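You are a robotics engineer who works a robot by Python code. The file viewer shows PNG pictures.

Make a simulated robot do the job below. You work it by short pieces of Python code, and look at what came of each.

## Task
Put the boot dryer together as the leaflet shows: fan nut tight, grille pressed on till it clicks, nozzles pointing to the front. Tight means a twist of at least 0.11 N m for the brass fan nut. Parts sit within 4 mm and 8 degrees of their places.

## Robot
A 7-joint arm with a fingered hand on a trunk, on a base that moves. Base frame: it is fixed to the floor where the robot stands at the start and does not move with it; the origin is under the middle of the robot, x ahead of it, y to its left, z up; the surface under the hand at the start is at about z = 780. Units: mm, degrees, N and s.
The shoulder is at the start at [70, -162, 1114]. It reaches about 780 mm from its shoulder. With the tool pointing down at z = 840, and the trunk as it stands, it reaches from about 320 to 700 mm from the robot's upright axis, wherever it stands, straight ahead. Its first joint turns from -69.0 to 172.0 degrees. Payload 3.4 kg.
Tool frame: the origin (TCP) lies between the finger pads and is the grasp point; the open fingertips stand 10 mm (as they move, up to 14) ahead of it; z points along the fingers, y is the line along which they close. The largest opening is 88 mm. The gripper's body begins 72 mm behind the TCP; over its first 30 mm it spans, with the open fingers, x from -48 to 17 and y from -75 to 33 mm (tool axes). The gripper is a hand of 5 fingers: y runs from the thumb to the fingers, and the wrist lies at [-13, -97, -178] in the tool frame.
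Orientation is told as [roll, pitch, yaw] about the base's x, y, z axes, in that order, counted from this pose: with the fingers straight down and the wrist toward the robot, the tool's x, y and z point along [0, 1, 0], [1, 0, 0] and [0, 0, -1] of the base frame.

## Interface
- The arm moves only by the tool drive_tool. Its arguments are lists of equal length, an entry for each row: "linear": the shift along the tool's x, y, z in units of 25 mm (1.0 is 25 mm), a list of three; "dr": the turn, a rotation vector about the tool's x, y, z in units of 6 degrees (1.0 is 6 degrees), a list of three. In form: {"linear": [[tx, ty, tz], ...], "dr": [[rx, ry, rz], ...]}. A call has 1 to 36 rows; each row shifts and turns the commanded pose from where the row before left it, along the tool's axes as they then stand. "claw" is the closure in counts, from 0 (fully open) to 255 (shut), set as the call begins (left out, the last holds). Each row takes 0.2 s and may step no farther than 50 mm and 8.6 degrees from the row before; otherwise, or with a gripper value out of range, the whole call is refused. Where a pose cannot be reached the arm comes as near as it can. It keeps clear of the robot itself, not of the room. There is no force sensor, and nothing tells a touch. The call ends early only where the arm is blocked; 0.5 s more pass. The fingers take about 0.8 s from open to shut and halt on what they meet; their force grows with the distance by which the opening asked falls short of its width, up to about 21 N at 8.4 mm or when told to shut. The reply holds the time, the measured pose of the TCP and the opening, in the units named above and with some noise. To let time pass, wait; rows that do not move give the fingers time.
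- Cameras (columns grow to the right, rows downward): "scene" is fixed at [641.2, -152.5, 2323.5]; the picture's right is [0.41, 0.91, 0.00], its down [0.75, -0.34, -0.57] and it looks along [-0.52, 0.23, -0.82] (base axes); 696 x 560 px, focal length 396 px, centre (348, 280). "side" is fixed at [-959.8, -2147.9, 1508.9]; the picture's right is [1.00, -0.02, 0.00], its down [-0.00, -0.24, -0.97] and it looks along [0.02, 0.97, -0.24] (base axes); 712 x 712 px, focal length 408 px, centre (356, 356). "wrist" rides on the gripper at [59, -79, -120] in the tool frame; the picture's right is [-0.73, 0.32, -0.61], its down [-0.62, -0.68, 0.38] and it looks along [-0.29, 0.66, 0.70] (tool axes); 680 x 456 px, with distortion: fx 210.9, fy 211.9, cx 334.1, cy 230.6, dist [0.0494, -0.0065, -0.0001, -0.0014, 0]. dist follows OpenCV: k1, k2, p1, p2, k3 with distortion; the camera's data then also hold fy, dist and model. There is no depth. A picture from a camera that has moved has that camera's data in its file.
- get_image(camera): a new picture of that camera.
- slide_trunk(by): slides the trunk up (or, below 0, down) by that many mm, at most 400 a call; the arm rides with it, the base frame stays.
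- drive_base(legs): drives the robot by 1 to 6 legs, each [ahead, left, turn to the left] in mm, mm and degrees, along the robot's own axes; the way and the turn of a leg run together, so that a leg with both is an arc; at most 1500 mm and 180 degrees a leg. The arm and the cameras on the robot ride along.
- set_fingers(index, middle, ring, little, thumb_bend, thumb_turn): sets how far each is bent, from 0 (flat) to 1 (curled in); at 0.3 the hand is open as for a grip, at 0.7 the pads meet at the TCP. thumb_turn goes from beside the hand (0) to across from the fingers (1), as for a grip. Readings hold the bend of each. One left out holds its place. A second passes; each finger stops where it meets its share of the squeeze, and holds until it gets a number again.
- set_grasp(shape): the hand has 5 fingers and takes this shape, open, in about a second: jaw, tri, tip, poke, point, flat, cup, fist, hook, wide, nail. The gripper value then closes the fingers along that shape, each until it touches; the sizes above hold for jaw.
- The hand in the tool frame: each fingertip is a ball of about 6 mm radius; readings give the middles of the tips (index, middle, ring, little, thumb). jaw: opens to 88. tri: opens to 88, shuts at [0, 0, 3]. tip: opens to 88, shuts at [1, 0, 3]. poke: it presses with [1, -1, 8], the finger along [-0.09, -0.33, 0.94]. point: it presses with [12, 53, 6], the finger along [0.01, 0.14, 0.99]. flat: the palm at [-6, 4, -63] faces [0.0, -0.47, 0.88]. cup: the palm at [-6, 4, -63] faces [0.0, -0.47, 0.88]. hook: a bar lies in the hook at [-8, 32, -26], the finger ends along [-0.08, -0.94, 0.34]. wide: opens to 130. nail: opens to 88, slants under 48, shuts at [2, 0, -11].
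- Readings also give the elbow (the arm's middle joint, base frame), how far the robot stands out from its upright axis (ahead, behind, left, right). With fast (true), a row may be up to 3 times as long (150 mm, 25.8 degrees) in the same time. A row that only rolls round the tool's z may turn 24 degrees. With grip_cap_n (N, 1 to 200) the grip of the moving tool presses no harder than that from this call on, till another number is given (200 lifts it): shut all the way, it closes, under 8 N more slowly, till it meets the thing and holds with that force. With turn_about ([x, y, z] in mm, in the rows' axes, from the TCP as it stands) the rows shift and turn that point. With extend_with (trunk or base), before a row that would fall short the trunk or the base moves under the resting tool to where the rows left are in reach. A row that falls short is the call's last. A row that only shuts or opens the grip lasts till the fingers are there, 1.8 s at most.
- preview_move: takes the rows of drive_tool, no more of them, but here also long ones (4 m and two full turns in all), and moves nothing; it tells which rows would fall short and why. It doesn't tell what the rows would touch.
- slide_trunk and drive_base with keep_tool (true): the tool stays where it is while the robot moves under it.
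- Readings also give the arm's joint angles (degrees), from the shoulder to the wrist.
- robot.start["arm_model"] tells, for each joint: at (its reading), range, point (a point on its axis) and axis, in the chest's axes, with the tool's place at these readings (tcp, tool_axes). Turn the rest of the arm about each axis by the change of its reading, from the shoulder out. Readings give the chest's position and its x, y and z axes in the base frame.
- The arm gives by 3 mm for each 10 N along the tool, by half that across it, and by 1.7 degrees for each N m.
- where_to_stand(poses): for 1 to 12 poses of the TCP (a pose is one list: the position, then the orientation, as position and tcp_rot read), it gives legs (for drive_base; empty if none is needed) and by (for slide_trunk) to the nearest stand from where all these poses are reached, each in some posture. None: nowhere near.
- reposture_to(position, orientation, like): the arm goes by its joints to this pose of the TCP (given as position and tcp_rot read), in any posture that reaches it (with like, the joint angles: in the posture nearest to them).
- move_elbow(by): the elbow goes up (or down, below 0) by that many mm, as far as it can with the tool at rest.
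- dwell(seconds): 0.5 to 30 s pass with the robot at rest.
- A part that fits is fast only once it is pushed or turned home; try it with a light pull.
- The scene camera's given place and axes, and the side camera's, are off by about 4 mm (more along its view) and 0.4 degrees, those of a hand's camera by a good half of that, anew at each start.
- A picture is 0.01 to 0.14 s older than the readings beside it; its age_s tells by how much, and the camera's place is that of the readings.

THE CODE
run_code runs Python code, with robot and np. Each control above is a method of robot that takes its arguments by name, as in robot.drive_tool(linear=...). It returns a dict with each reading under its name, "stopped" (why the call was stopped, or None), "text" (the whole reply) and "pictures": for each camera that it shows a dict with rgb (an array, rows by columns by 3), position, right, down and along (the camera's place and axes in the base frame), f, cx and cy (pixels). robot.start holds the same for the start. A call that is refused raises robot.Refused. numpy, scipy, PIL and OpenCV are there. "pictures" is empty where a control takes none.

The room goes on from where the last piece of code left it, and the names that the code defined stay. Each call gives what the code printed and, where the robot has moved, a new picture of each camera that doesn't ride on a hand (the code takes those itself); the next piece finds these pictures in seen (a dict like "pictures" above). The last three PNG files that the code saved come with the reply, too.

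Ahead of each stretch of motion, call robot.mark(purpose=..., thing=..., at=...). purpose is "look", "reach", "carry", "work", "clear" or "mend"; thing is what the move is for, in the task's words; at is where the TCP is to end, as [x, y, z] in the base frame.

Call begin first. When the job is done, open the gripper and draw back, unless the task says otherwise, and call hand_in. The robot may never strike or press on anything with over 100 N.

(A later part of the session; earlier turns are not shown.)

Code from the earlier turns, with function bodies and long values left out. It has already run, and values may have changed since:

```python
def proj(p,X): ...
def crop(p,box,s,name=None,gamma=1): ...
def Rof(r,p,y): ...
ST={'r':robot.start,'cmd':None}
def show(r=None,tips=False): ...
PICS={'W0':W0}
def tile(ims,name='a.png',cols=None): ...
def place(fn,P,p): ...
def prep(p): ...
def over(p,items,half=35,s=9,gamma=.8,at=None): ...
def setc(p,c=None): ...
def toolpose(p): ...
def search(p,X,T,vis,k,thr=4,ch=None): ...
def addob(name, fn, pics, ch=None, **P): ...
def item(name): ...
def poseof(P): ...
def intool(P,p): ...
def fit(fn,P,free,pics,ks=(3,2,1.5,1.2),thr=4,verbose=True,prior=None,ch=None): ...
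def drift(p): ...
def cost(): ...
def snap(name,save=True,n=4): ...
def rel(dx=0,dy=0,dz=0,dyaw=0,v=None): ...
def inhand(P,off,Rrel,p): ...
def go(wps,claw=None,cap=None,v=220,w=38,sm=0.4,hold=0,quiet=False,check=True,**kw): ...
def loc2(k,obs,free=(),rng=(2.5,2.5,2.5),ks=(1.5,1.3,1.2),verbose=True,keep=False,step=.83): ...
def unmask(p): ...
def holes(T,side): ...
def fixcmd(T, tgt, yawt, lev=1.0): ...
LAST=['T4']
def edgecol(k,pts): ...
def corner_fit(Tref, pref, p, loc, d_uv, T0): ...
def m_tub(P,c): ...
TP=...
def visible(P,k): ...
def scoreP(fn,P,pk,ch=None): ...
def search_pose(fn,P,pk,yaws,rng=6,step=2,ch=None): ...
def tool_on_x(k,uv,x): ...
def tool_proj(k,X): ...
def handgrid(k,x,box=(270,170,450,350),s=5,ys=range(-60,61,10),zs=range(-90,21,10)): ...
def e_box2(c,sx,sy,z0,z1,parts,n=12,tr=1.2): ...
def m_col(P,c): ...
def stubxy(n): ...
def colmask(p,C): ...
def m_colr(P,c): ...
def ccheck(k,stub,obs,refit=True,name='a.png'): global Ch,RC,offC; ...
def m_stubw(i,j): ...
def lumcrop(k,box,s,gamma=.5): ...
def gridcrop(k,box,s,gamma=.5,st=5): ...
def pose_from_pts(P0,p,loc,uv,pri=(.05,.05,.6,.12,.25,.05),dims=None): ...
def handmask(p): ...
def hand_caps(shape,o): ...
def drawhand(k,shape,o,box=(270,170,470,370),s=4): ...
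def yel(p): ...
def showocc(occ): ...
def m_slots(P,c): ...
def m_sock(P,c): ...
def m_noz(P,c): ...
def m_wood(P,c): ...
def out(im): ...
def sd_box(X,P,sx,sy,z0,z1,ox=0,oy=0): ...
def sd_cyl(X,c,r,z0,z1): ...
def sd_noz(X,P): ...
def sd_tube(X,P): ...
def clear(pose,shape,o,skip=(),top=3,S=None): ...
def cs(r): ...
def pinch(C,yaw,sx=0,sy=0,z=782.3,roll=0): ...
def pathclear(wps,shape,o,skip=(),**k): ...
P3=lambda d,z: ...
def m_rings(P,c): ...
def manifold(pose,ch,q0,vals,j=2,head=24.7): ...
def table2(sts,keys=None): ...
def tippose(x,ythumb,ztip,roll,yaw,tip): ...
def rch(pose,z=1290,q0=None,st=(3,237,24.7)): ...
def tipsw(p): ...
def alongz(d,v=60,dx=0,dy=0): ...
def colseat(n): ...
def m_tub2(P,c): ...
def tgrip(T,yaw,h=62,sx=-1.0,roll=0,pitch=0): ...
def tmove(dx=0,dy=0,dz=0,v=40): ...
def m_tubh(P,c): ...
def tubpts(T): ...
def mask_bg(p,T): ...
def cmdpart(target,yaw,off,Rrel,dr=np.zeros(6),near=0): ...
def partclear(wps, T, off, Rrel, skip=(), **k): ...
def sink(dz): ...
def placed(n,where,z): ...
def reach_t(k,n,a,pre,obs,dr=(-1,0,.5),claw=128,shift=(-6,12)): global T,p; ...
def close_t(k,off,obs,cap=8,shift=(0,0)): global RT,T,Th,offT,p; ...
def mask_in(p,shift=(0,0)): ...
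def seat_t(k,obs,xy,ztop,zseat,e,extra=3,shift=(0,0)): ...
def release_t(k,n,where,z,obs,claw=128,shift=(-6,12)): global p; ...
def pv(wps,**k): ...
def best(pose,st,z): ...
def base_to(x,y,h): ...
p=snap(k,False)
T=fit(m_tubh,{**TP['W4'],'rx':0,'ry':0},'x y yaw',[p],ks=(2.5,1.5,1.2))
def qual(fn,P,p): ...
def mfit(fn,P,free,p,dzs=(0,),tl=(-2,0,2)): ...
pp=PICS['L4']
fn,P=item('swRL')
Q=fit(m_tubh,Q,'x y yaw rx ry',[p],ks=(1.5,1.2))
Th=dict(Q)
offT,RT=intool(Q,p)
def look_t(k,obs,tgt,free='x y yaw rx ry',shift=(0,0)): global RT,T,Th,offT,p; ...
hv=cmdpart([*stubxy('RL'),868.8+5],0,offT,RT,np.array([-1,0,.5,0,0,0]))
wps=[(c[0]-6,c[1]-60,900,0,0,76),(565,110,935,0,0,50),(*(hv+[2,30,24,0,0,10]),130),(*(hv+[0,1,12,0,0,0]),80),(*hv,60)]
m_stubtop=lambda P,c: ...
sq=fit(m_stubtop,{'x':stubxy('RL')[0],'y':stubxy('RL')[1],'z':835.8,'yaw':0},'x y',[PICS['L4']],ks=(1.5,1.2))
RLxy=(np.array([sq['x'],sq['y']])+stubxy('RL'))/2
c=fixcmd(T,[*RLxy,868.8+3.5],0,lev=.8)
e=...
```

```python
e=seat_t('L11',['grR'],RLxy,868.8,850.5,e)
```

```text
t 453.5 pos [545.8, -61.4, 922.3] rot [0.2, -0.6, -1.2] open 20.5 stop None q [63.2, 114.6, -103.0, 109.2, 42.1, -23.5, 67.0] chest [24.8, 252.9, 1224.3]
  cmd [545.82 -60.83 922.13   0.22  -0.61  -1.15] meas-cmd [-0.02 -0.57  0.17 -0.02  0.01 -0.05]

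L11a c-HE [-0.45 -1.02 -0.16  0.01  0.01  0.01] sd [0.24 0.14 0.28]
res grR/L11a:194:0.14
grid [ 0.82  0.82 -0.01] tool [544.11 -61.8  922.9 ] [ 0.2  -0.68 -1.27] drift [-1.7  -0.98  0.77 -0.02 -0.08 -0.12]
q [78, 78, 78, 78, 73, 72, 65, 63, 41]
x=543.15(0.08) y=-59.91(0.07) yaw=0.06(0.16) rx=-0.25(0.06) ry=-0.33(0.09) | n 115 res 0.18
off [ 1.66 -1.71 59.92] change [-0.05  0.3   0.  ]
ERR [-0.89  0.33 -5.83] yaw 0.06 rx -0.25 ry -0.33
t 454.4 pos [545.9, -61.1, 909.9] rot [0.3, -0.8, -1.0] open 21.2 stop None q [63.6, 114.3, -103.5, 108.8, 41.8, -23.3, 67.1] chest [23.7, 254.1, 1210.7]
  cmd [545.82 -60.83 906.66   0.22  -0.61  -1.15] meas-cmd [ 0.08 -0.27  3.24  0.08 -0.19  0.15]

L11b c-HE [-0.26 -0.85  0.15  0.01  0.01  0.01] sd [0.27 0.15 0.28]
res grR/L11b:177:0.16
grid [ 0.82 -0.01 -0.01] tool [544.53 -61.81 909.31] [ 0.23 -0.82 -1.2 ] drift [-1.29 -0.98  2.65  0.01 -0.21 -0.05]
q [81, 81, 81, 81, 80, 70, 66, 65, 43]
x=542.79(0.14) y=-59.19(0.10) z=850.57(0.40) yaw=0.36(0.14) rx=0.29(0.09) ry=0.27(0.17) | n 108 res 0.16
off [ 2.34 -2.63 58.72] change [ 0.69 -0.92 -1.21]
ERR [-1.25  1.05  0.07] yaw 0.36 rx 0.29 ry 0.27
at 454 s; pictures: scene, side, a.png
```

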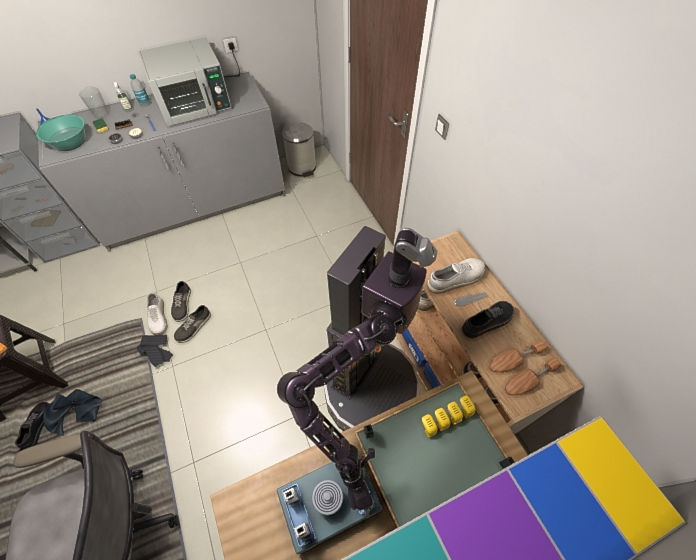

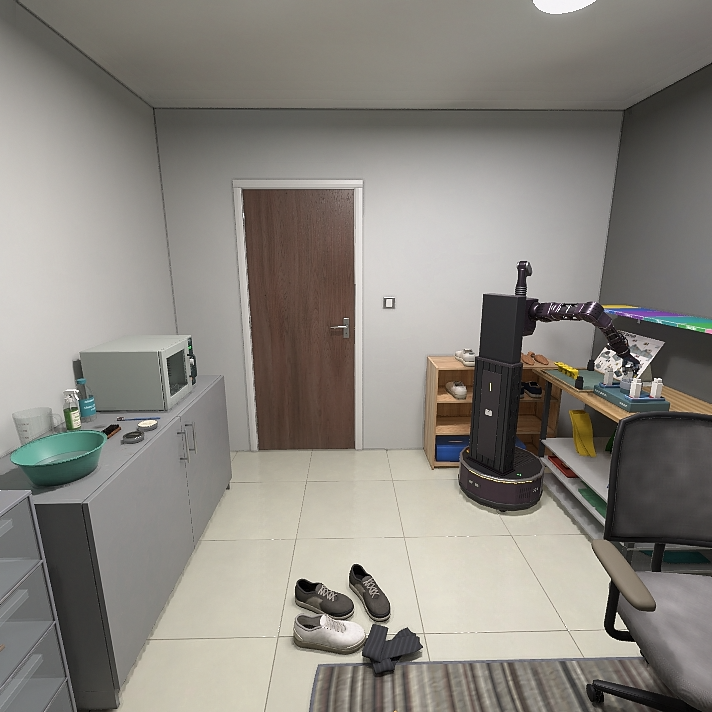

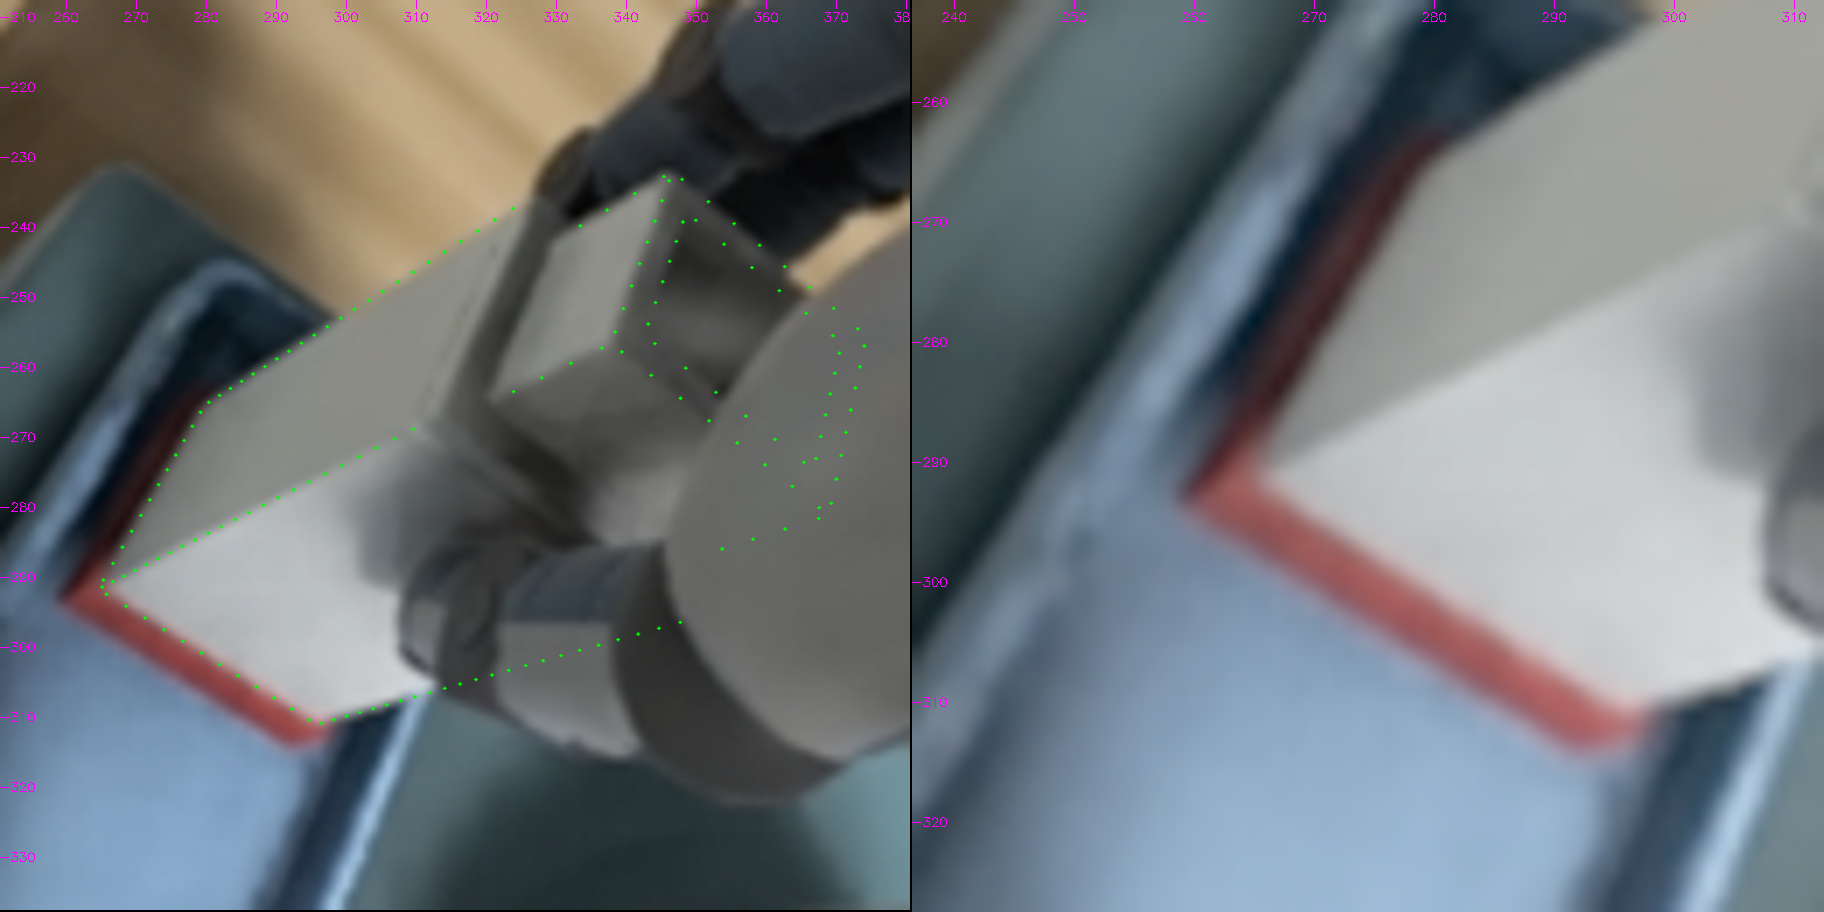

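```python
Tq=release_t('L12','W4','RL',850.5,['grR'])
go([rel(0,0,50,0,130)],quiet=True)
k='L13';p=snap(k);unmask(p);prep(p);loc2(k,['grR'])
def topof(T): t,R=poseof(T);return t+R@[0,0,T['H']]
Tq2=mfit(m_tubh,Tq,'x y yaw rx ry',p,tl=(0,));print(poseof(Tq2)[0],topof(Tq),topof(Tq2));TP['W4']=Tq2
tile([over(p,[(m_tubh,Tq2)],55,8)],'a.png')
a=tgrip(TP['K2'],90.5,42,-2.2);print(cs(clear(a,'tri',44)))
wps=[(556,20,955,0,0,22),(590,230,925,0,0,72),(*(a+[-3,-10,62,0,0,0]),140),(*(a+[0,0,44,0,0,0]),90)]
print(pv(wps),pv(wps+[tuple(a)]));pathclear(wps,'tri',44)
```

```text
t 455.9 pos [544.4, -62.3, 906.8] rot [0.2, -0.7, -1.1] open 43.8 stop None q [63.8, 114.2, -103.9, 108.8, 41.5, -23.3, 67.3] chest [24.1, 253.6, 1210.6]
  cmd [545.82 -60.83 906.66   0.22  -0.61  -1.15] meas-cmd [-1.42 -1.47  0.14 -0.02 -0.09  0.05]
  tips [[6.7, 29.1, 4.1], [-7.2, 28.1, 2.8], [-21.2, -6.3, -48.4], [-30.5, -7.8, -52.3], [0.2, -29.3, 3.4]] bend [0.49, 0.5, 0.96, 0.97, 0.51, 1.0]

L12 c-HE [-0.17 -0.48  0.23  0.01  0.02  0.01] sd [0.27 0.15 0.28]
res grR/L12:177:0.14
grid [ 0.82 -0.01 -0.01] tool [544.26 -62.12 907.32] [ 0.17 -0.74 -1.17] drift [-1.56 -1.3   0.66 -0.05 -0.13 -0.03]
x=543.10(0.21) y=-59.45(0.13) z=849.76(0.55) yaw=0.26(0.20) rx=0.34(0.13) ry=0.49(0.22) | n 109 res 0.19
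[-0.96  0.8  -0.74]

L13 c-HE [ 0.48 -0.76 -0.01  0.02  0.    0.01] sd [0.21 0.14 0.29]
res grR/L13:231:0.13
grid [ 0.82 -0.01  0.82] tool [544.45 -62.02 957.13] [ 0.25 -0.77 -1.21] drift [-1.36 -1.19  0.47  0.02 -0.17 -0.06]
q [116]
x=543.20(0.07) y=-59.35(0.07) yaw=-0.02(0.14) rx=0.37(0.06) ry=0.19(0.06) | n 153 res 0.16
[543.2  -59.35 849.76] [543.88 -59.99 940.86] [543.49 -59.95 940.86]
K2 4.9 @(-22, 3, -28) | wood 28.2 @(6, 28, 3) | leaflet 48.8 @(-38, 20, -36)
every row is in reach every row is in reach
  W4 12.1 hand@[  0. -28.   2.] pose [548. -41. 956.   0.  -0.   4.]
  K2 15.5 hand@[  0. -28.   2.] pose [652. 449. 874.   0.   0.  90.]
  leaflet 126.2 hand@[-38.  20. -36.] pose [606. 287. 916.   0.   0.  77.]
  wood 141.7 hand@[-9. 28.  3.] pose [592. 234. 924.   0.   0.  72.]
at 457 s; pictures: scene, side, w.png, a.png
```

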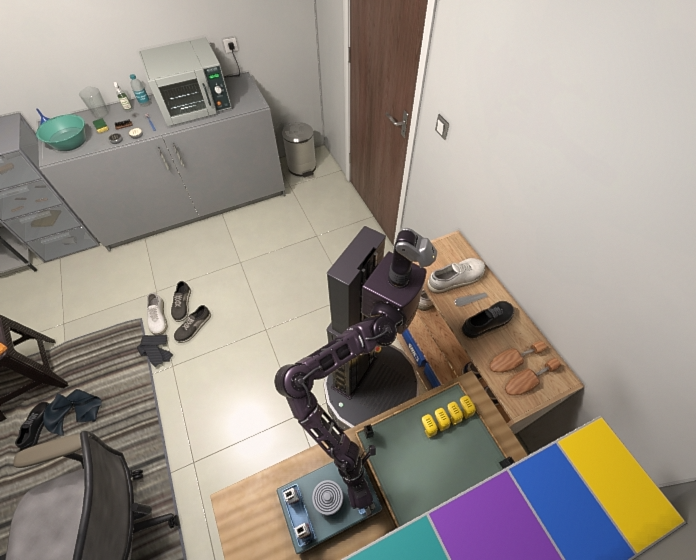

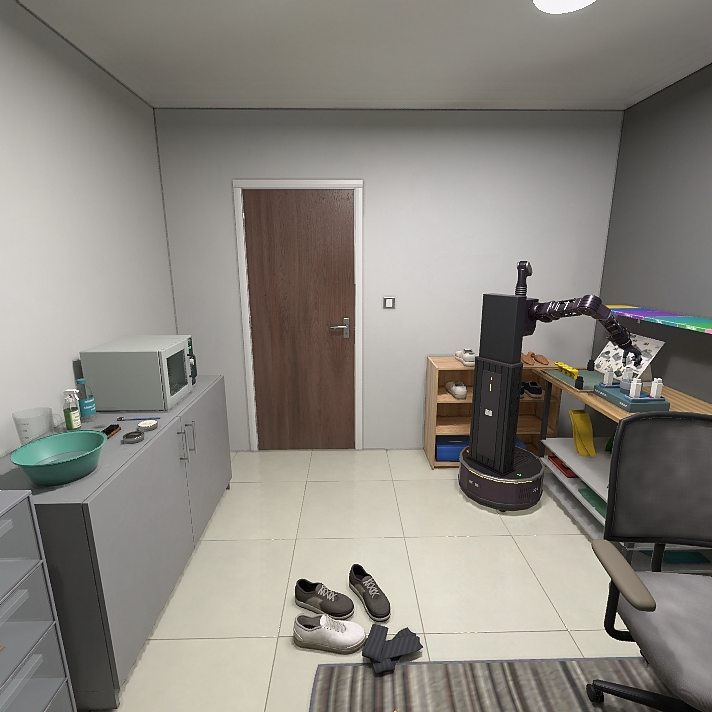

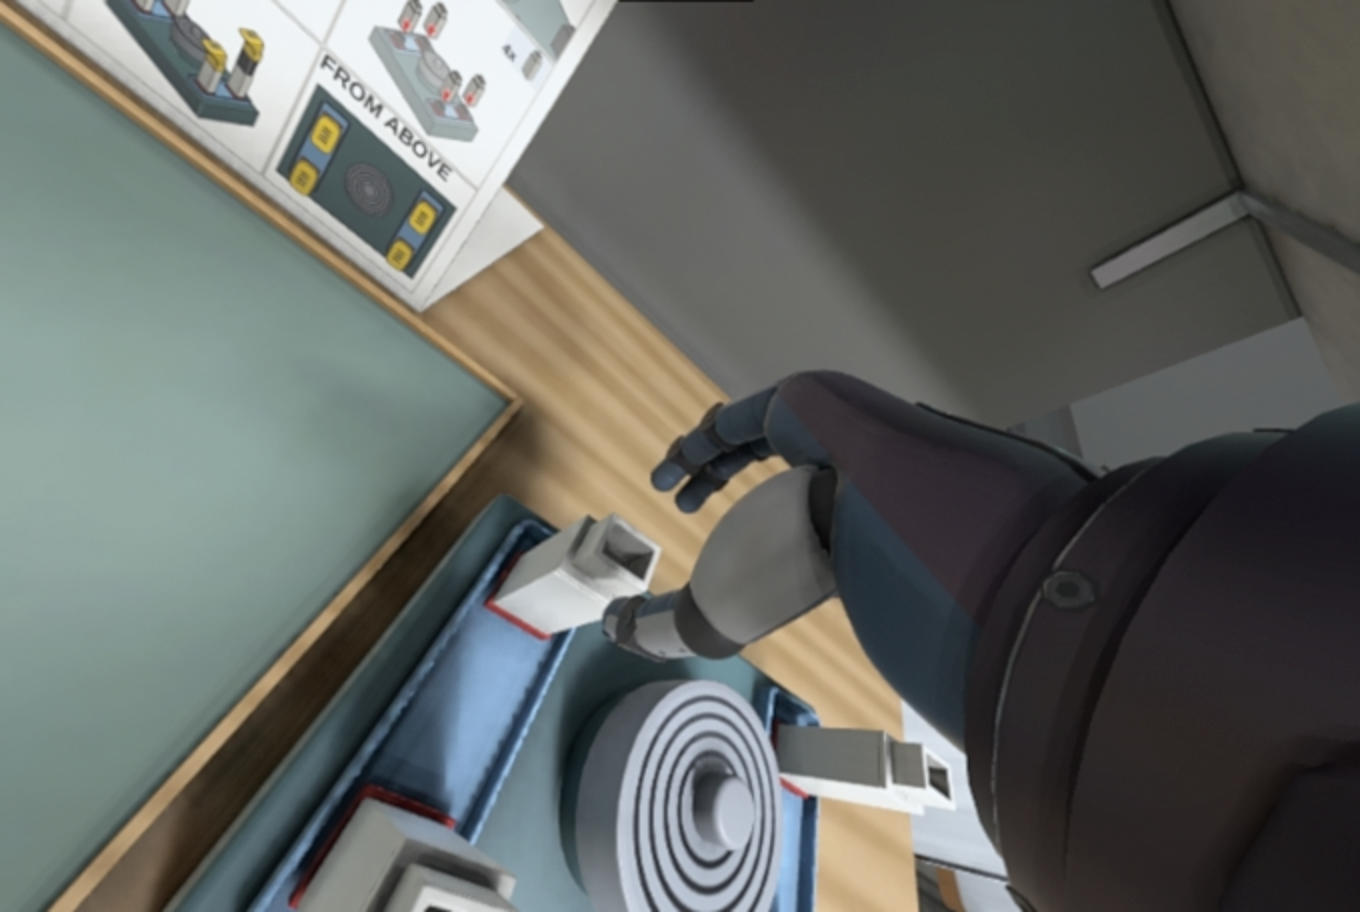

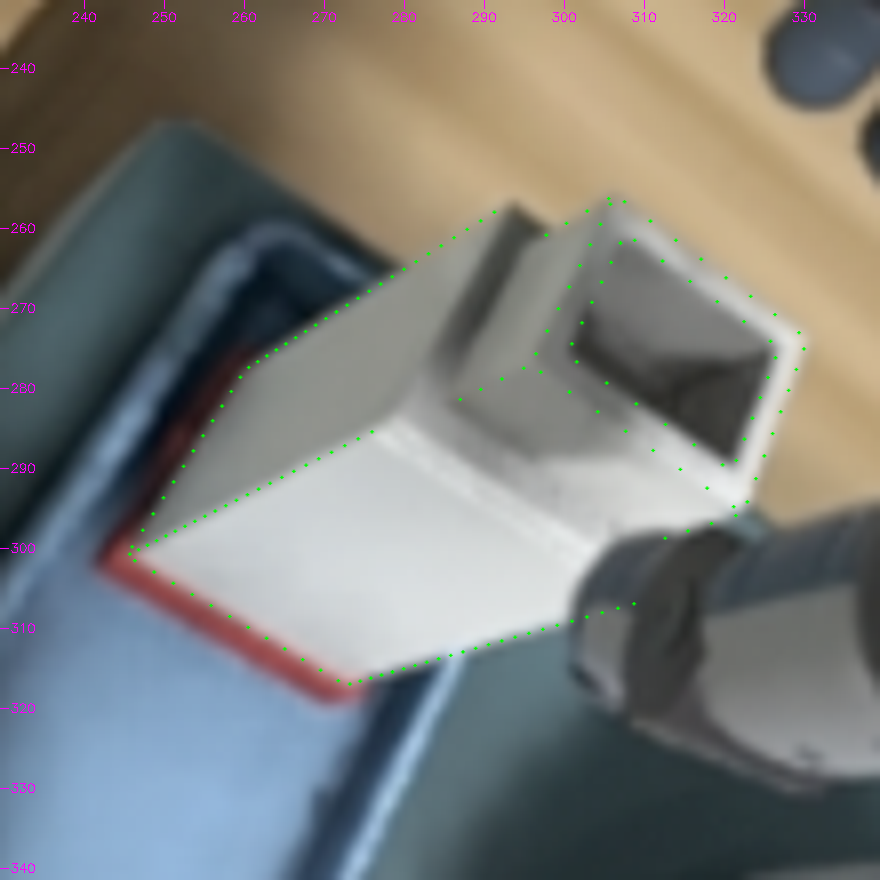

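```python
THING='black tube';dr=np.array([-1.4,1.2,1,0,0,0])
wps=[(556,20,960,0,0,22),(590,230,925,0,0,72),(*(a-dr+[-3,-10,62,0,0,0]),140),(*(a-dr+[0,0,42,0,0,0]),90)]
robot.mark(purpose='reach',thing='black tube',at=[float(v) for v in a[:3]])
go(wps)
k='M1';p=snap(k);loc2(k,['k2'],rng=(4,4,2),step=1.0)
T=fit(m_tubh,TP['K2'],'x y yaw',[p]);fit(m_tubh,T,'x y z yaw',[p]);tile([over(p,[(m_tubh,T)],50,9,.5)],'a.png')
```

```text
t 462.5 pos [652.0, 446.1, 871.9] rot [0.1, 0.1, 90.3] open 43.8 stop None q [62.5, 28.1, -57.2, 41.9, 91.0, -61.5, -58.2] chest [25.1, 256.0, 1208.7]
  cmd [653.12 448.3  870.52   0.     0.    90.5 ] meas-cmd [-1.12 -2.2   1.38  0.1   0.1  -0.2 ]

M1 c-HE [ 0.38  2.36 -0.85 -0.03 -0.01  0.  ] sd [0.17 0.23 0.39]
res k2/M1:105:0.28
grid [ 0. -3.  0.] tool [651.78 448.83 873.14] [ 0.07  0.09 90.2 ] drift [-1.33  0.53  2.62  0.07  0.09 -0.3 ]
x=649.48(0.07) y=449.42(0.07) yaw=90.75(0.35) | n 125 res 0.24
x=649.40(0.14) y=449.30(0.20) z=787.75(0.36) yaw=90.78(0.36) | n 126 res 0.25
at 462 s; pictures: scene, side, w.png, a.png
```

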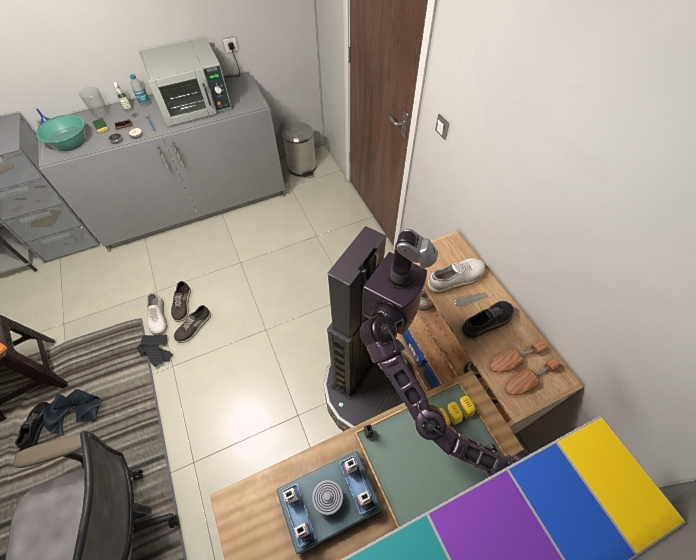

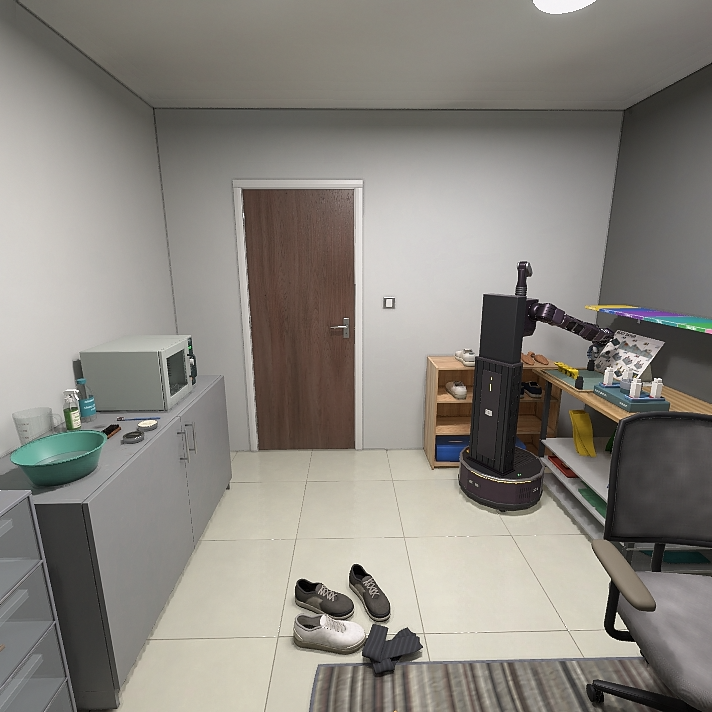

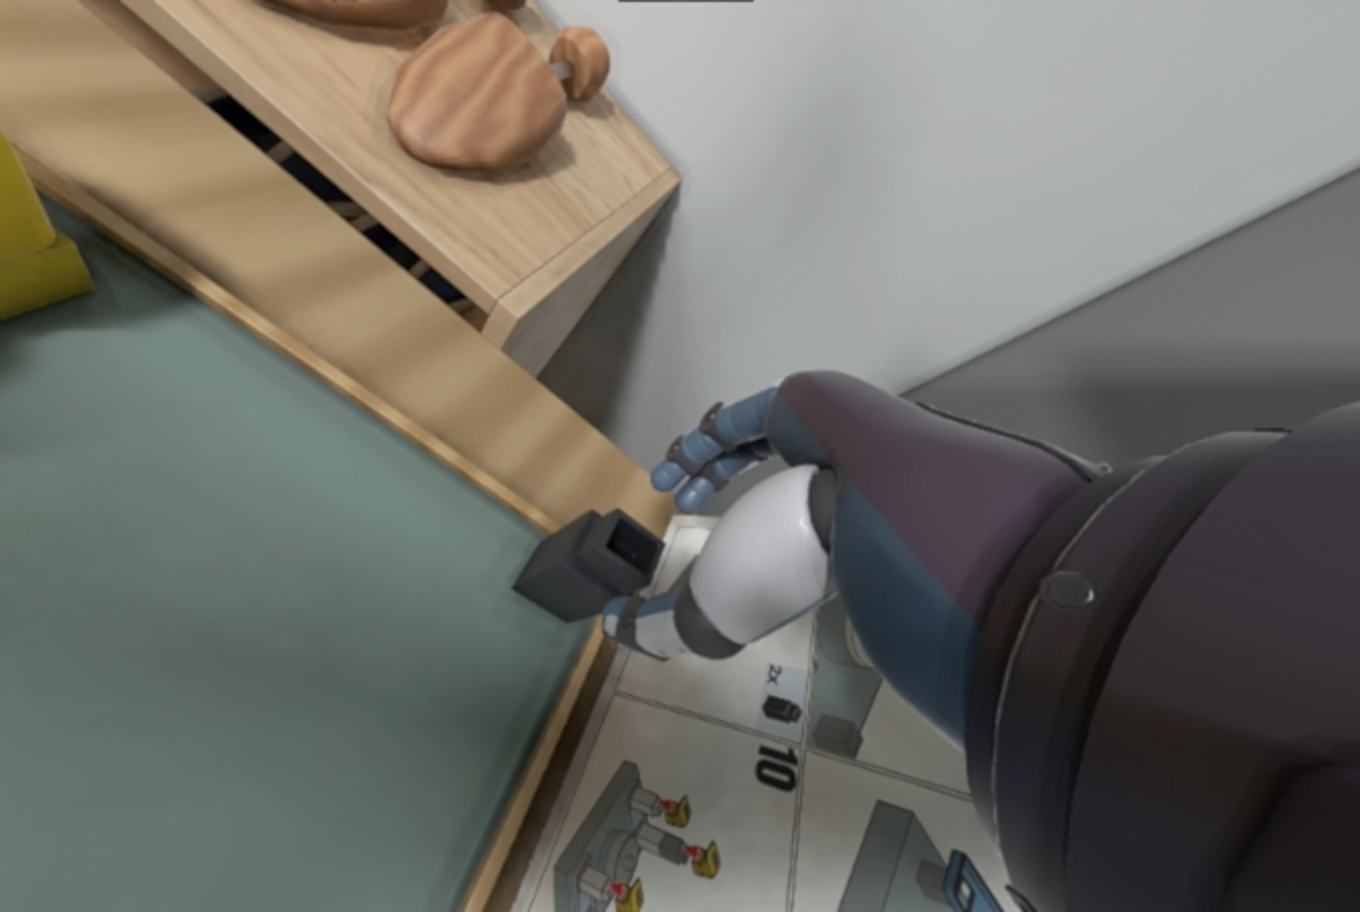

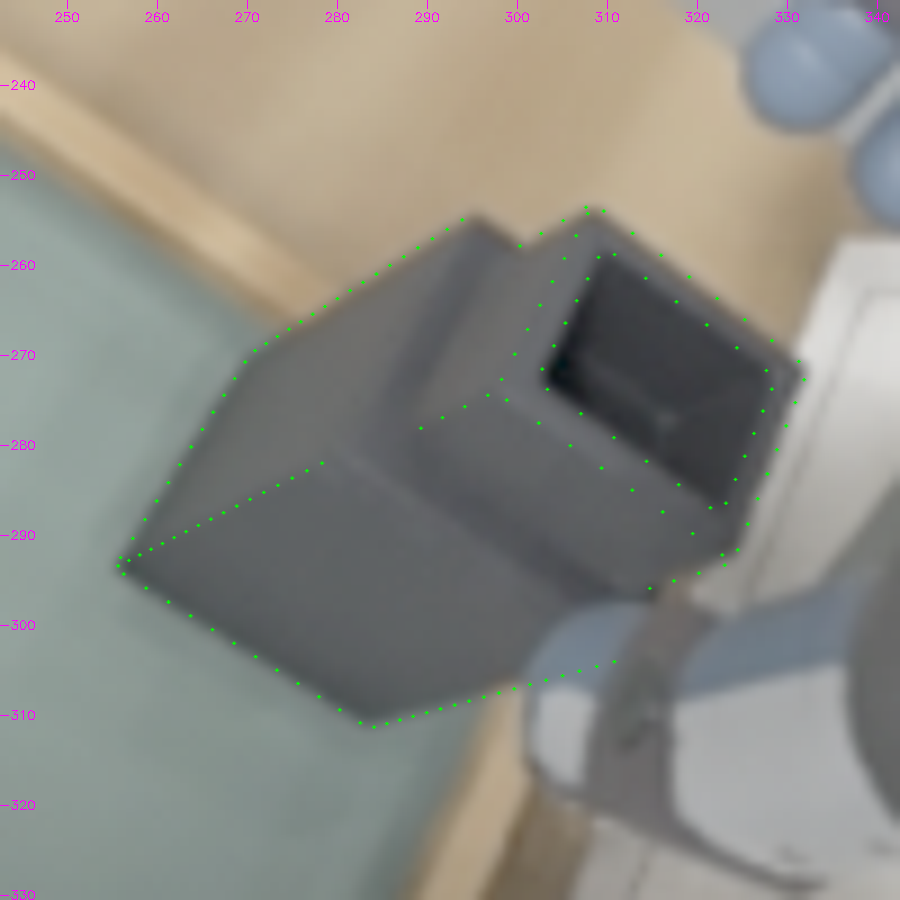

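```python
BD=dict(sx=26.7,sy=32.6,tx=19.5,ty=25.4,ix=14.3,iy=20.4)
for n in('K1','K2'): TP[n].update(BD)
addob('k2',m_tubh,[],**{k_:(float(v),) for k_,v in {**TP['K2'],'x':649.3,'y':448.0,'yaw':90.7}.items()})
loc2(k,['k2'],rng=(3,3,1),step=1.0);T=fit(m_tubh,{**TP['K2'],'x':649.3,'y':448},'x y yaw',[p]);TP['K2']=T
dr=drift(p);a=tgrip(T,90.7,42,-2.2);a[:3]+=Rof(0,0,90.7)@[0,.7,0]-dr[:3]
go([(*(a+[0,0,22,0,0,0]),70),(*a,70)],quiet=True);show()
k='M2';p=snap(k,False);mask_in(p,(-6,12));loc2(k,['k2']);T=mfit(m_tubh,{**TP['K2'],'rx':0,'ry':0},'x y yaw',p,tl=(0,));off,Rr=intool(T,p);print(off)
if abs(off[1]+.7)<1.0: off[1]=-.1
def close_t(k,off,obs,cap=12,shift=(0,0)):
    global p,Th,offT,RT,T
    go([tmove(0,float(np.clip(off[1]+.1,-2,2)),0)],claw=255,cap=cap,hold=4,quiet=True);show(tips=True)
    p0=p;p=snap(k,False)
    if obs: mask_bg(p,T);loc2(k,obs)
    else: setc(p,p0['c'].copy())
    mask_in(p,shift);T=mfit(m_tubh,{**T,'rx':0,'ry':0},'x y yaw rx ry',p,tl=(-1.5,0,1.5));Th=dict(T);offT,RT=intool(T,p);print('off',offT)
    print('freez',intool(fit(m_tubh,T,'x y z yaw rx ry',[p]),p)[0])
    tile([over(p,[(m_tubh,T)],60,8,.5)],'a.png')
close_t('M3',off,None)
tp=topof(TP['W4']);hv=cmdpart([*tp[:2],tp[2]+5],0,offT,RT,np.array([-1.2,-1,.6,0,0,0]));print(hv)
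c=ST['cmd']
wps=[rel(-2,-3,25,0,70),(c[0]-25,c[1]-70,890,0,0,87,150),(580,160,975,0,0,56),(*(hv+[4,45,22,0,0,14]),130),(*(hv+[0,1,12,0,0,0]),80),(*hv,60)]
print(pv(wps,v=170));partclear(wps,Th,offT,RT,('K2',));pathclear(wps,'tri',27,('K2',))
```

```text
M1 c-HE [ 0.17  1.43  0.08 -0.02 -0.01  0.  ] sd [0.17 0.22 0.39]
res k2/M1:121:0.25
grid [ 0. -2.  1.] tool [651.99 447.91 872.2 ] [ 0.07  0.09 90.2 ] drift [-1.12 -0.39  1.68  0.07  0.09 -0.3 ]
x=649.29(0.05) y=447.95(0.05) yaw=90.82(0.27) | n 124 res 0.18
t 463.9 pos [650.6, 447.7, 828.2] rot [0.2, 0.1, 90.3] open 43.8 stop None q [61.1, 22.1, -54.9, 28.6, 92.4, -59.2, -68.7] chest [25.1, 256.2, 1208.7]
  cmd [652.61 449.06 827.84   0.     0.    90.7 ] meas-cmd [-2.01 -1.36  0.36  0.2   0.1  -0.4 ]

M2 c-HE [-0.11  1.67 -0.35 -0.01 -0.02 -0.  ] sd [0.16 0.28 0.39]
res k2/M2:79:0.27
grid [-0.01 -1.67 -0.01] tool [651.37 449.07 828.86] [ 0.15  0.02 90.26] drift [-1.24  0.01  1.01  0.15  0.02 -0.44]
q [50]
x=649.27(0.04) y=447.90(0.06) yaw=90.53(0.21) | n 83 res 0.15
[ 1.99 -1.15 41.34]
t 466.1 pos [650.8, 447.8, 828.4] rot [0.1, 0.1, 90.3] open 20.2 stop None q [61.1, 22.1, -54.9, 28.7, 92.4, -59.2, -68.6] chest [25.2, 256.2, 1208.7]
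  cmd [652.61 449.06 827.84   0.     0.    90.7 ] meas-cmd [-1.81 -1.26  0.56  0.1   0.1  -0.4 ]
  tips [[7.6, 16.4, 2.7], [-8.3, 16.0, 2.8], [-21.0, -6.5, -52.8], [-30.3, -6.9, -58.5], [0.2, -18.9, 3.2]] bend [0.61, 0.61, 1.0, 1.0, 0.59, 1.0]
q [53, 53, 53, 53, 53, 53, 53, 47, 43]
x=648.53(0.06) y=447.30(0.07) yaw=90.87(0.22) rx=-0.69(0.12) ry=1.23(0.08) | n 89 res 0.15
off [ 2.97 -1.76 41.57]
x=648.54(0.17) y=447.34(0.29) z=787.47(0.76) yaw=90.92(0.28) rx=-0.55(0.39) ry=1.24(0.20) | n 89 res 0.17
freez [ 2.97 -1.71 41.61]
[545.97 -61.1  986.9   -1.15  -0.63  -0.62]
every row is in reach
  part: wood 1.7 @[653. 449. 829.] | W4 4.3 @[546. -61. 987.] | leaflet 40.2 @[653. 449. 829.] | grille 70.6 @[546. -61. 987.]
  wood 26.0 hand@[ 6. 20.  3.] pose [653. 449. 829.   0.   0.  91.]
  W4 37.4 hand@[  0. -20.   2.] pose [546. -61. 987.  -1.  -1.  -1.]
  leaflet 94.6 hand@[-38.  20. -36.] pose [629. 381. 888.   0.   0.  86.]
at 466 s; pictures: scene, side, a.png
```

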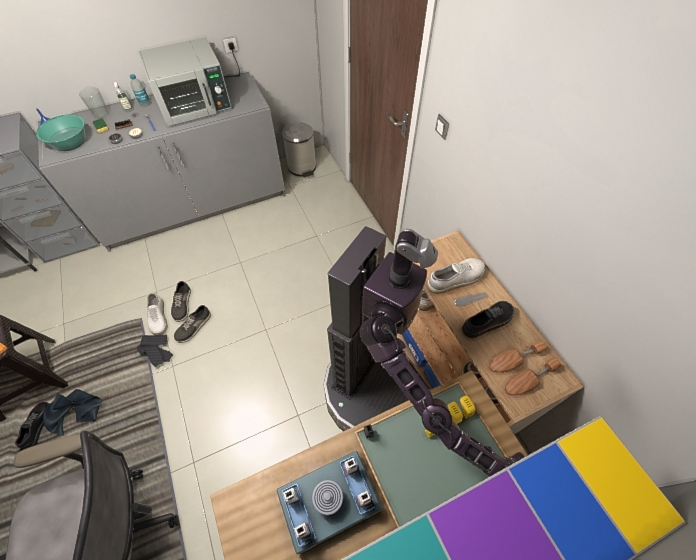

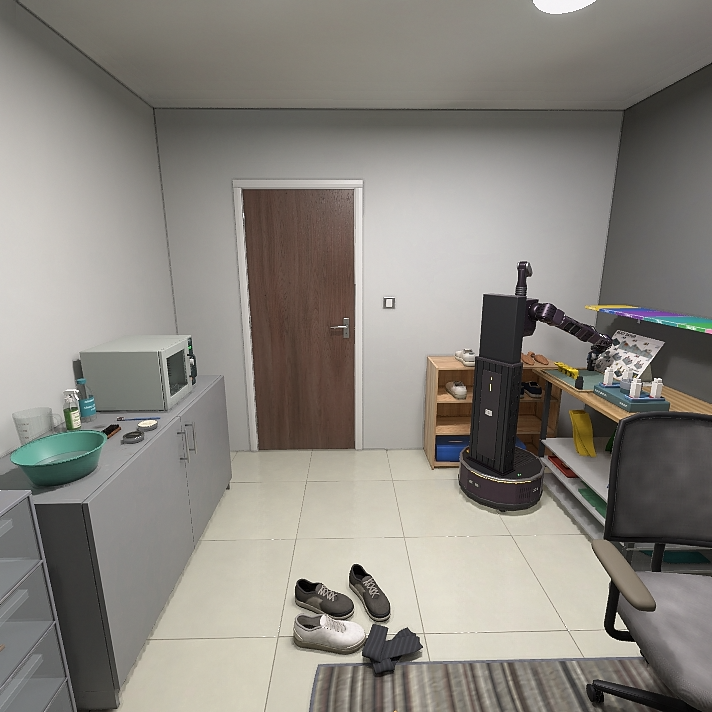

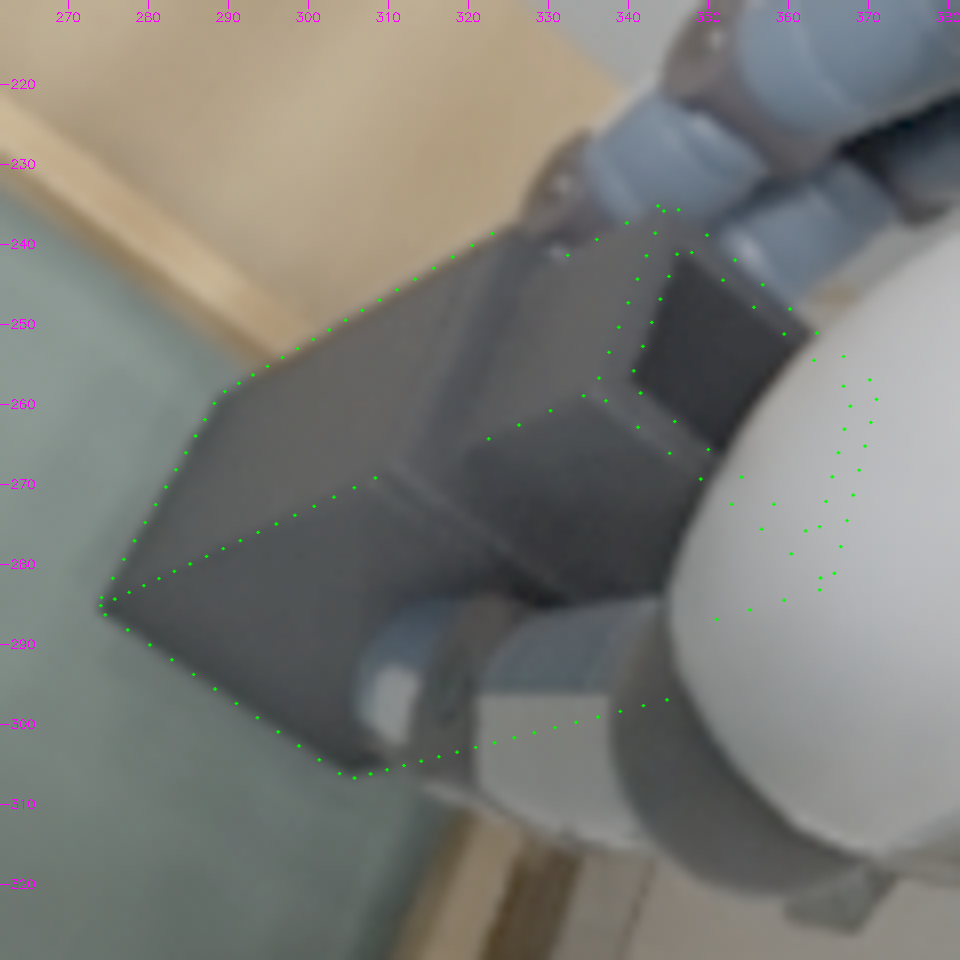

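```python
def addfix(name,fn,P): addob(name,fn,[],**{k_:(float(v),) for k_,v in P.items()})
addfix('w4s',m_tubh,TP['W4'])
robot.mark(purpose='carry',thing='black tube',at=[546,-61,987])
go(wps,v=170)
e=look_t('M4',['grR','w4s'],tp)
crop(p,(0,0,680,456),2,'w.png',.85)
tile([over(p,[(m_tubh,T)],60,8,.5),over(p,[item('w4s')],48,10,.7)],'a.png')
```

```text
t 472.0 pos [543.9, -62.8, 988.5] rot [-1.2, -0.5, -0.6] open 20.2 stop None q [48.8, 122.9, -82.7, 114.4, 62.3, -25.8, 53.1] chest [24.0, 252.7, 1211.0]
  cmd [545.97 -61.1  986.9   -1.15  -0.63  -0.62] meas-cmd [-2.07 -1.7   1.6  -0.05  0.13  0.02]

M4 c-HE [ 0.08 -0.58  0.35  0.01  0.    0.01] sd [0.14 0.14 0.19]
res grR/M4:258:0.12 w4s/M4:96:0.11
grid [ 0.82 -0.01  0.82] tool [543.21 -62.58 988.56] [-1.19 -0.59 -0.68] drift [-2.77 -1.48  1.66 -0.04  0.04 -0.06]
q [48, 48, 48, 45, 45, 45, 45, 41, 33]
x=541.77(0.12) y=-60.94(0.12) yaw=0.59(0.39) rx=-0.23(0.14) ry=0.50(0.21) | n 89 res 0.27
off [ 2.48 -1.88 41.57] change [-0.49 -0.12  0.01]
ERR [-1.72 -1.    6.06] yaw 0.59 rx -0.23 ry 0.50
at 472 s; pictures: scene, side, w.png, a.png
```

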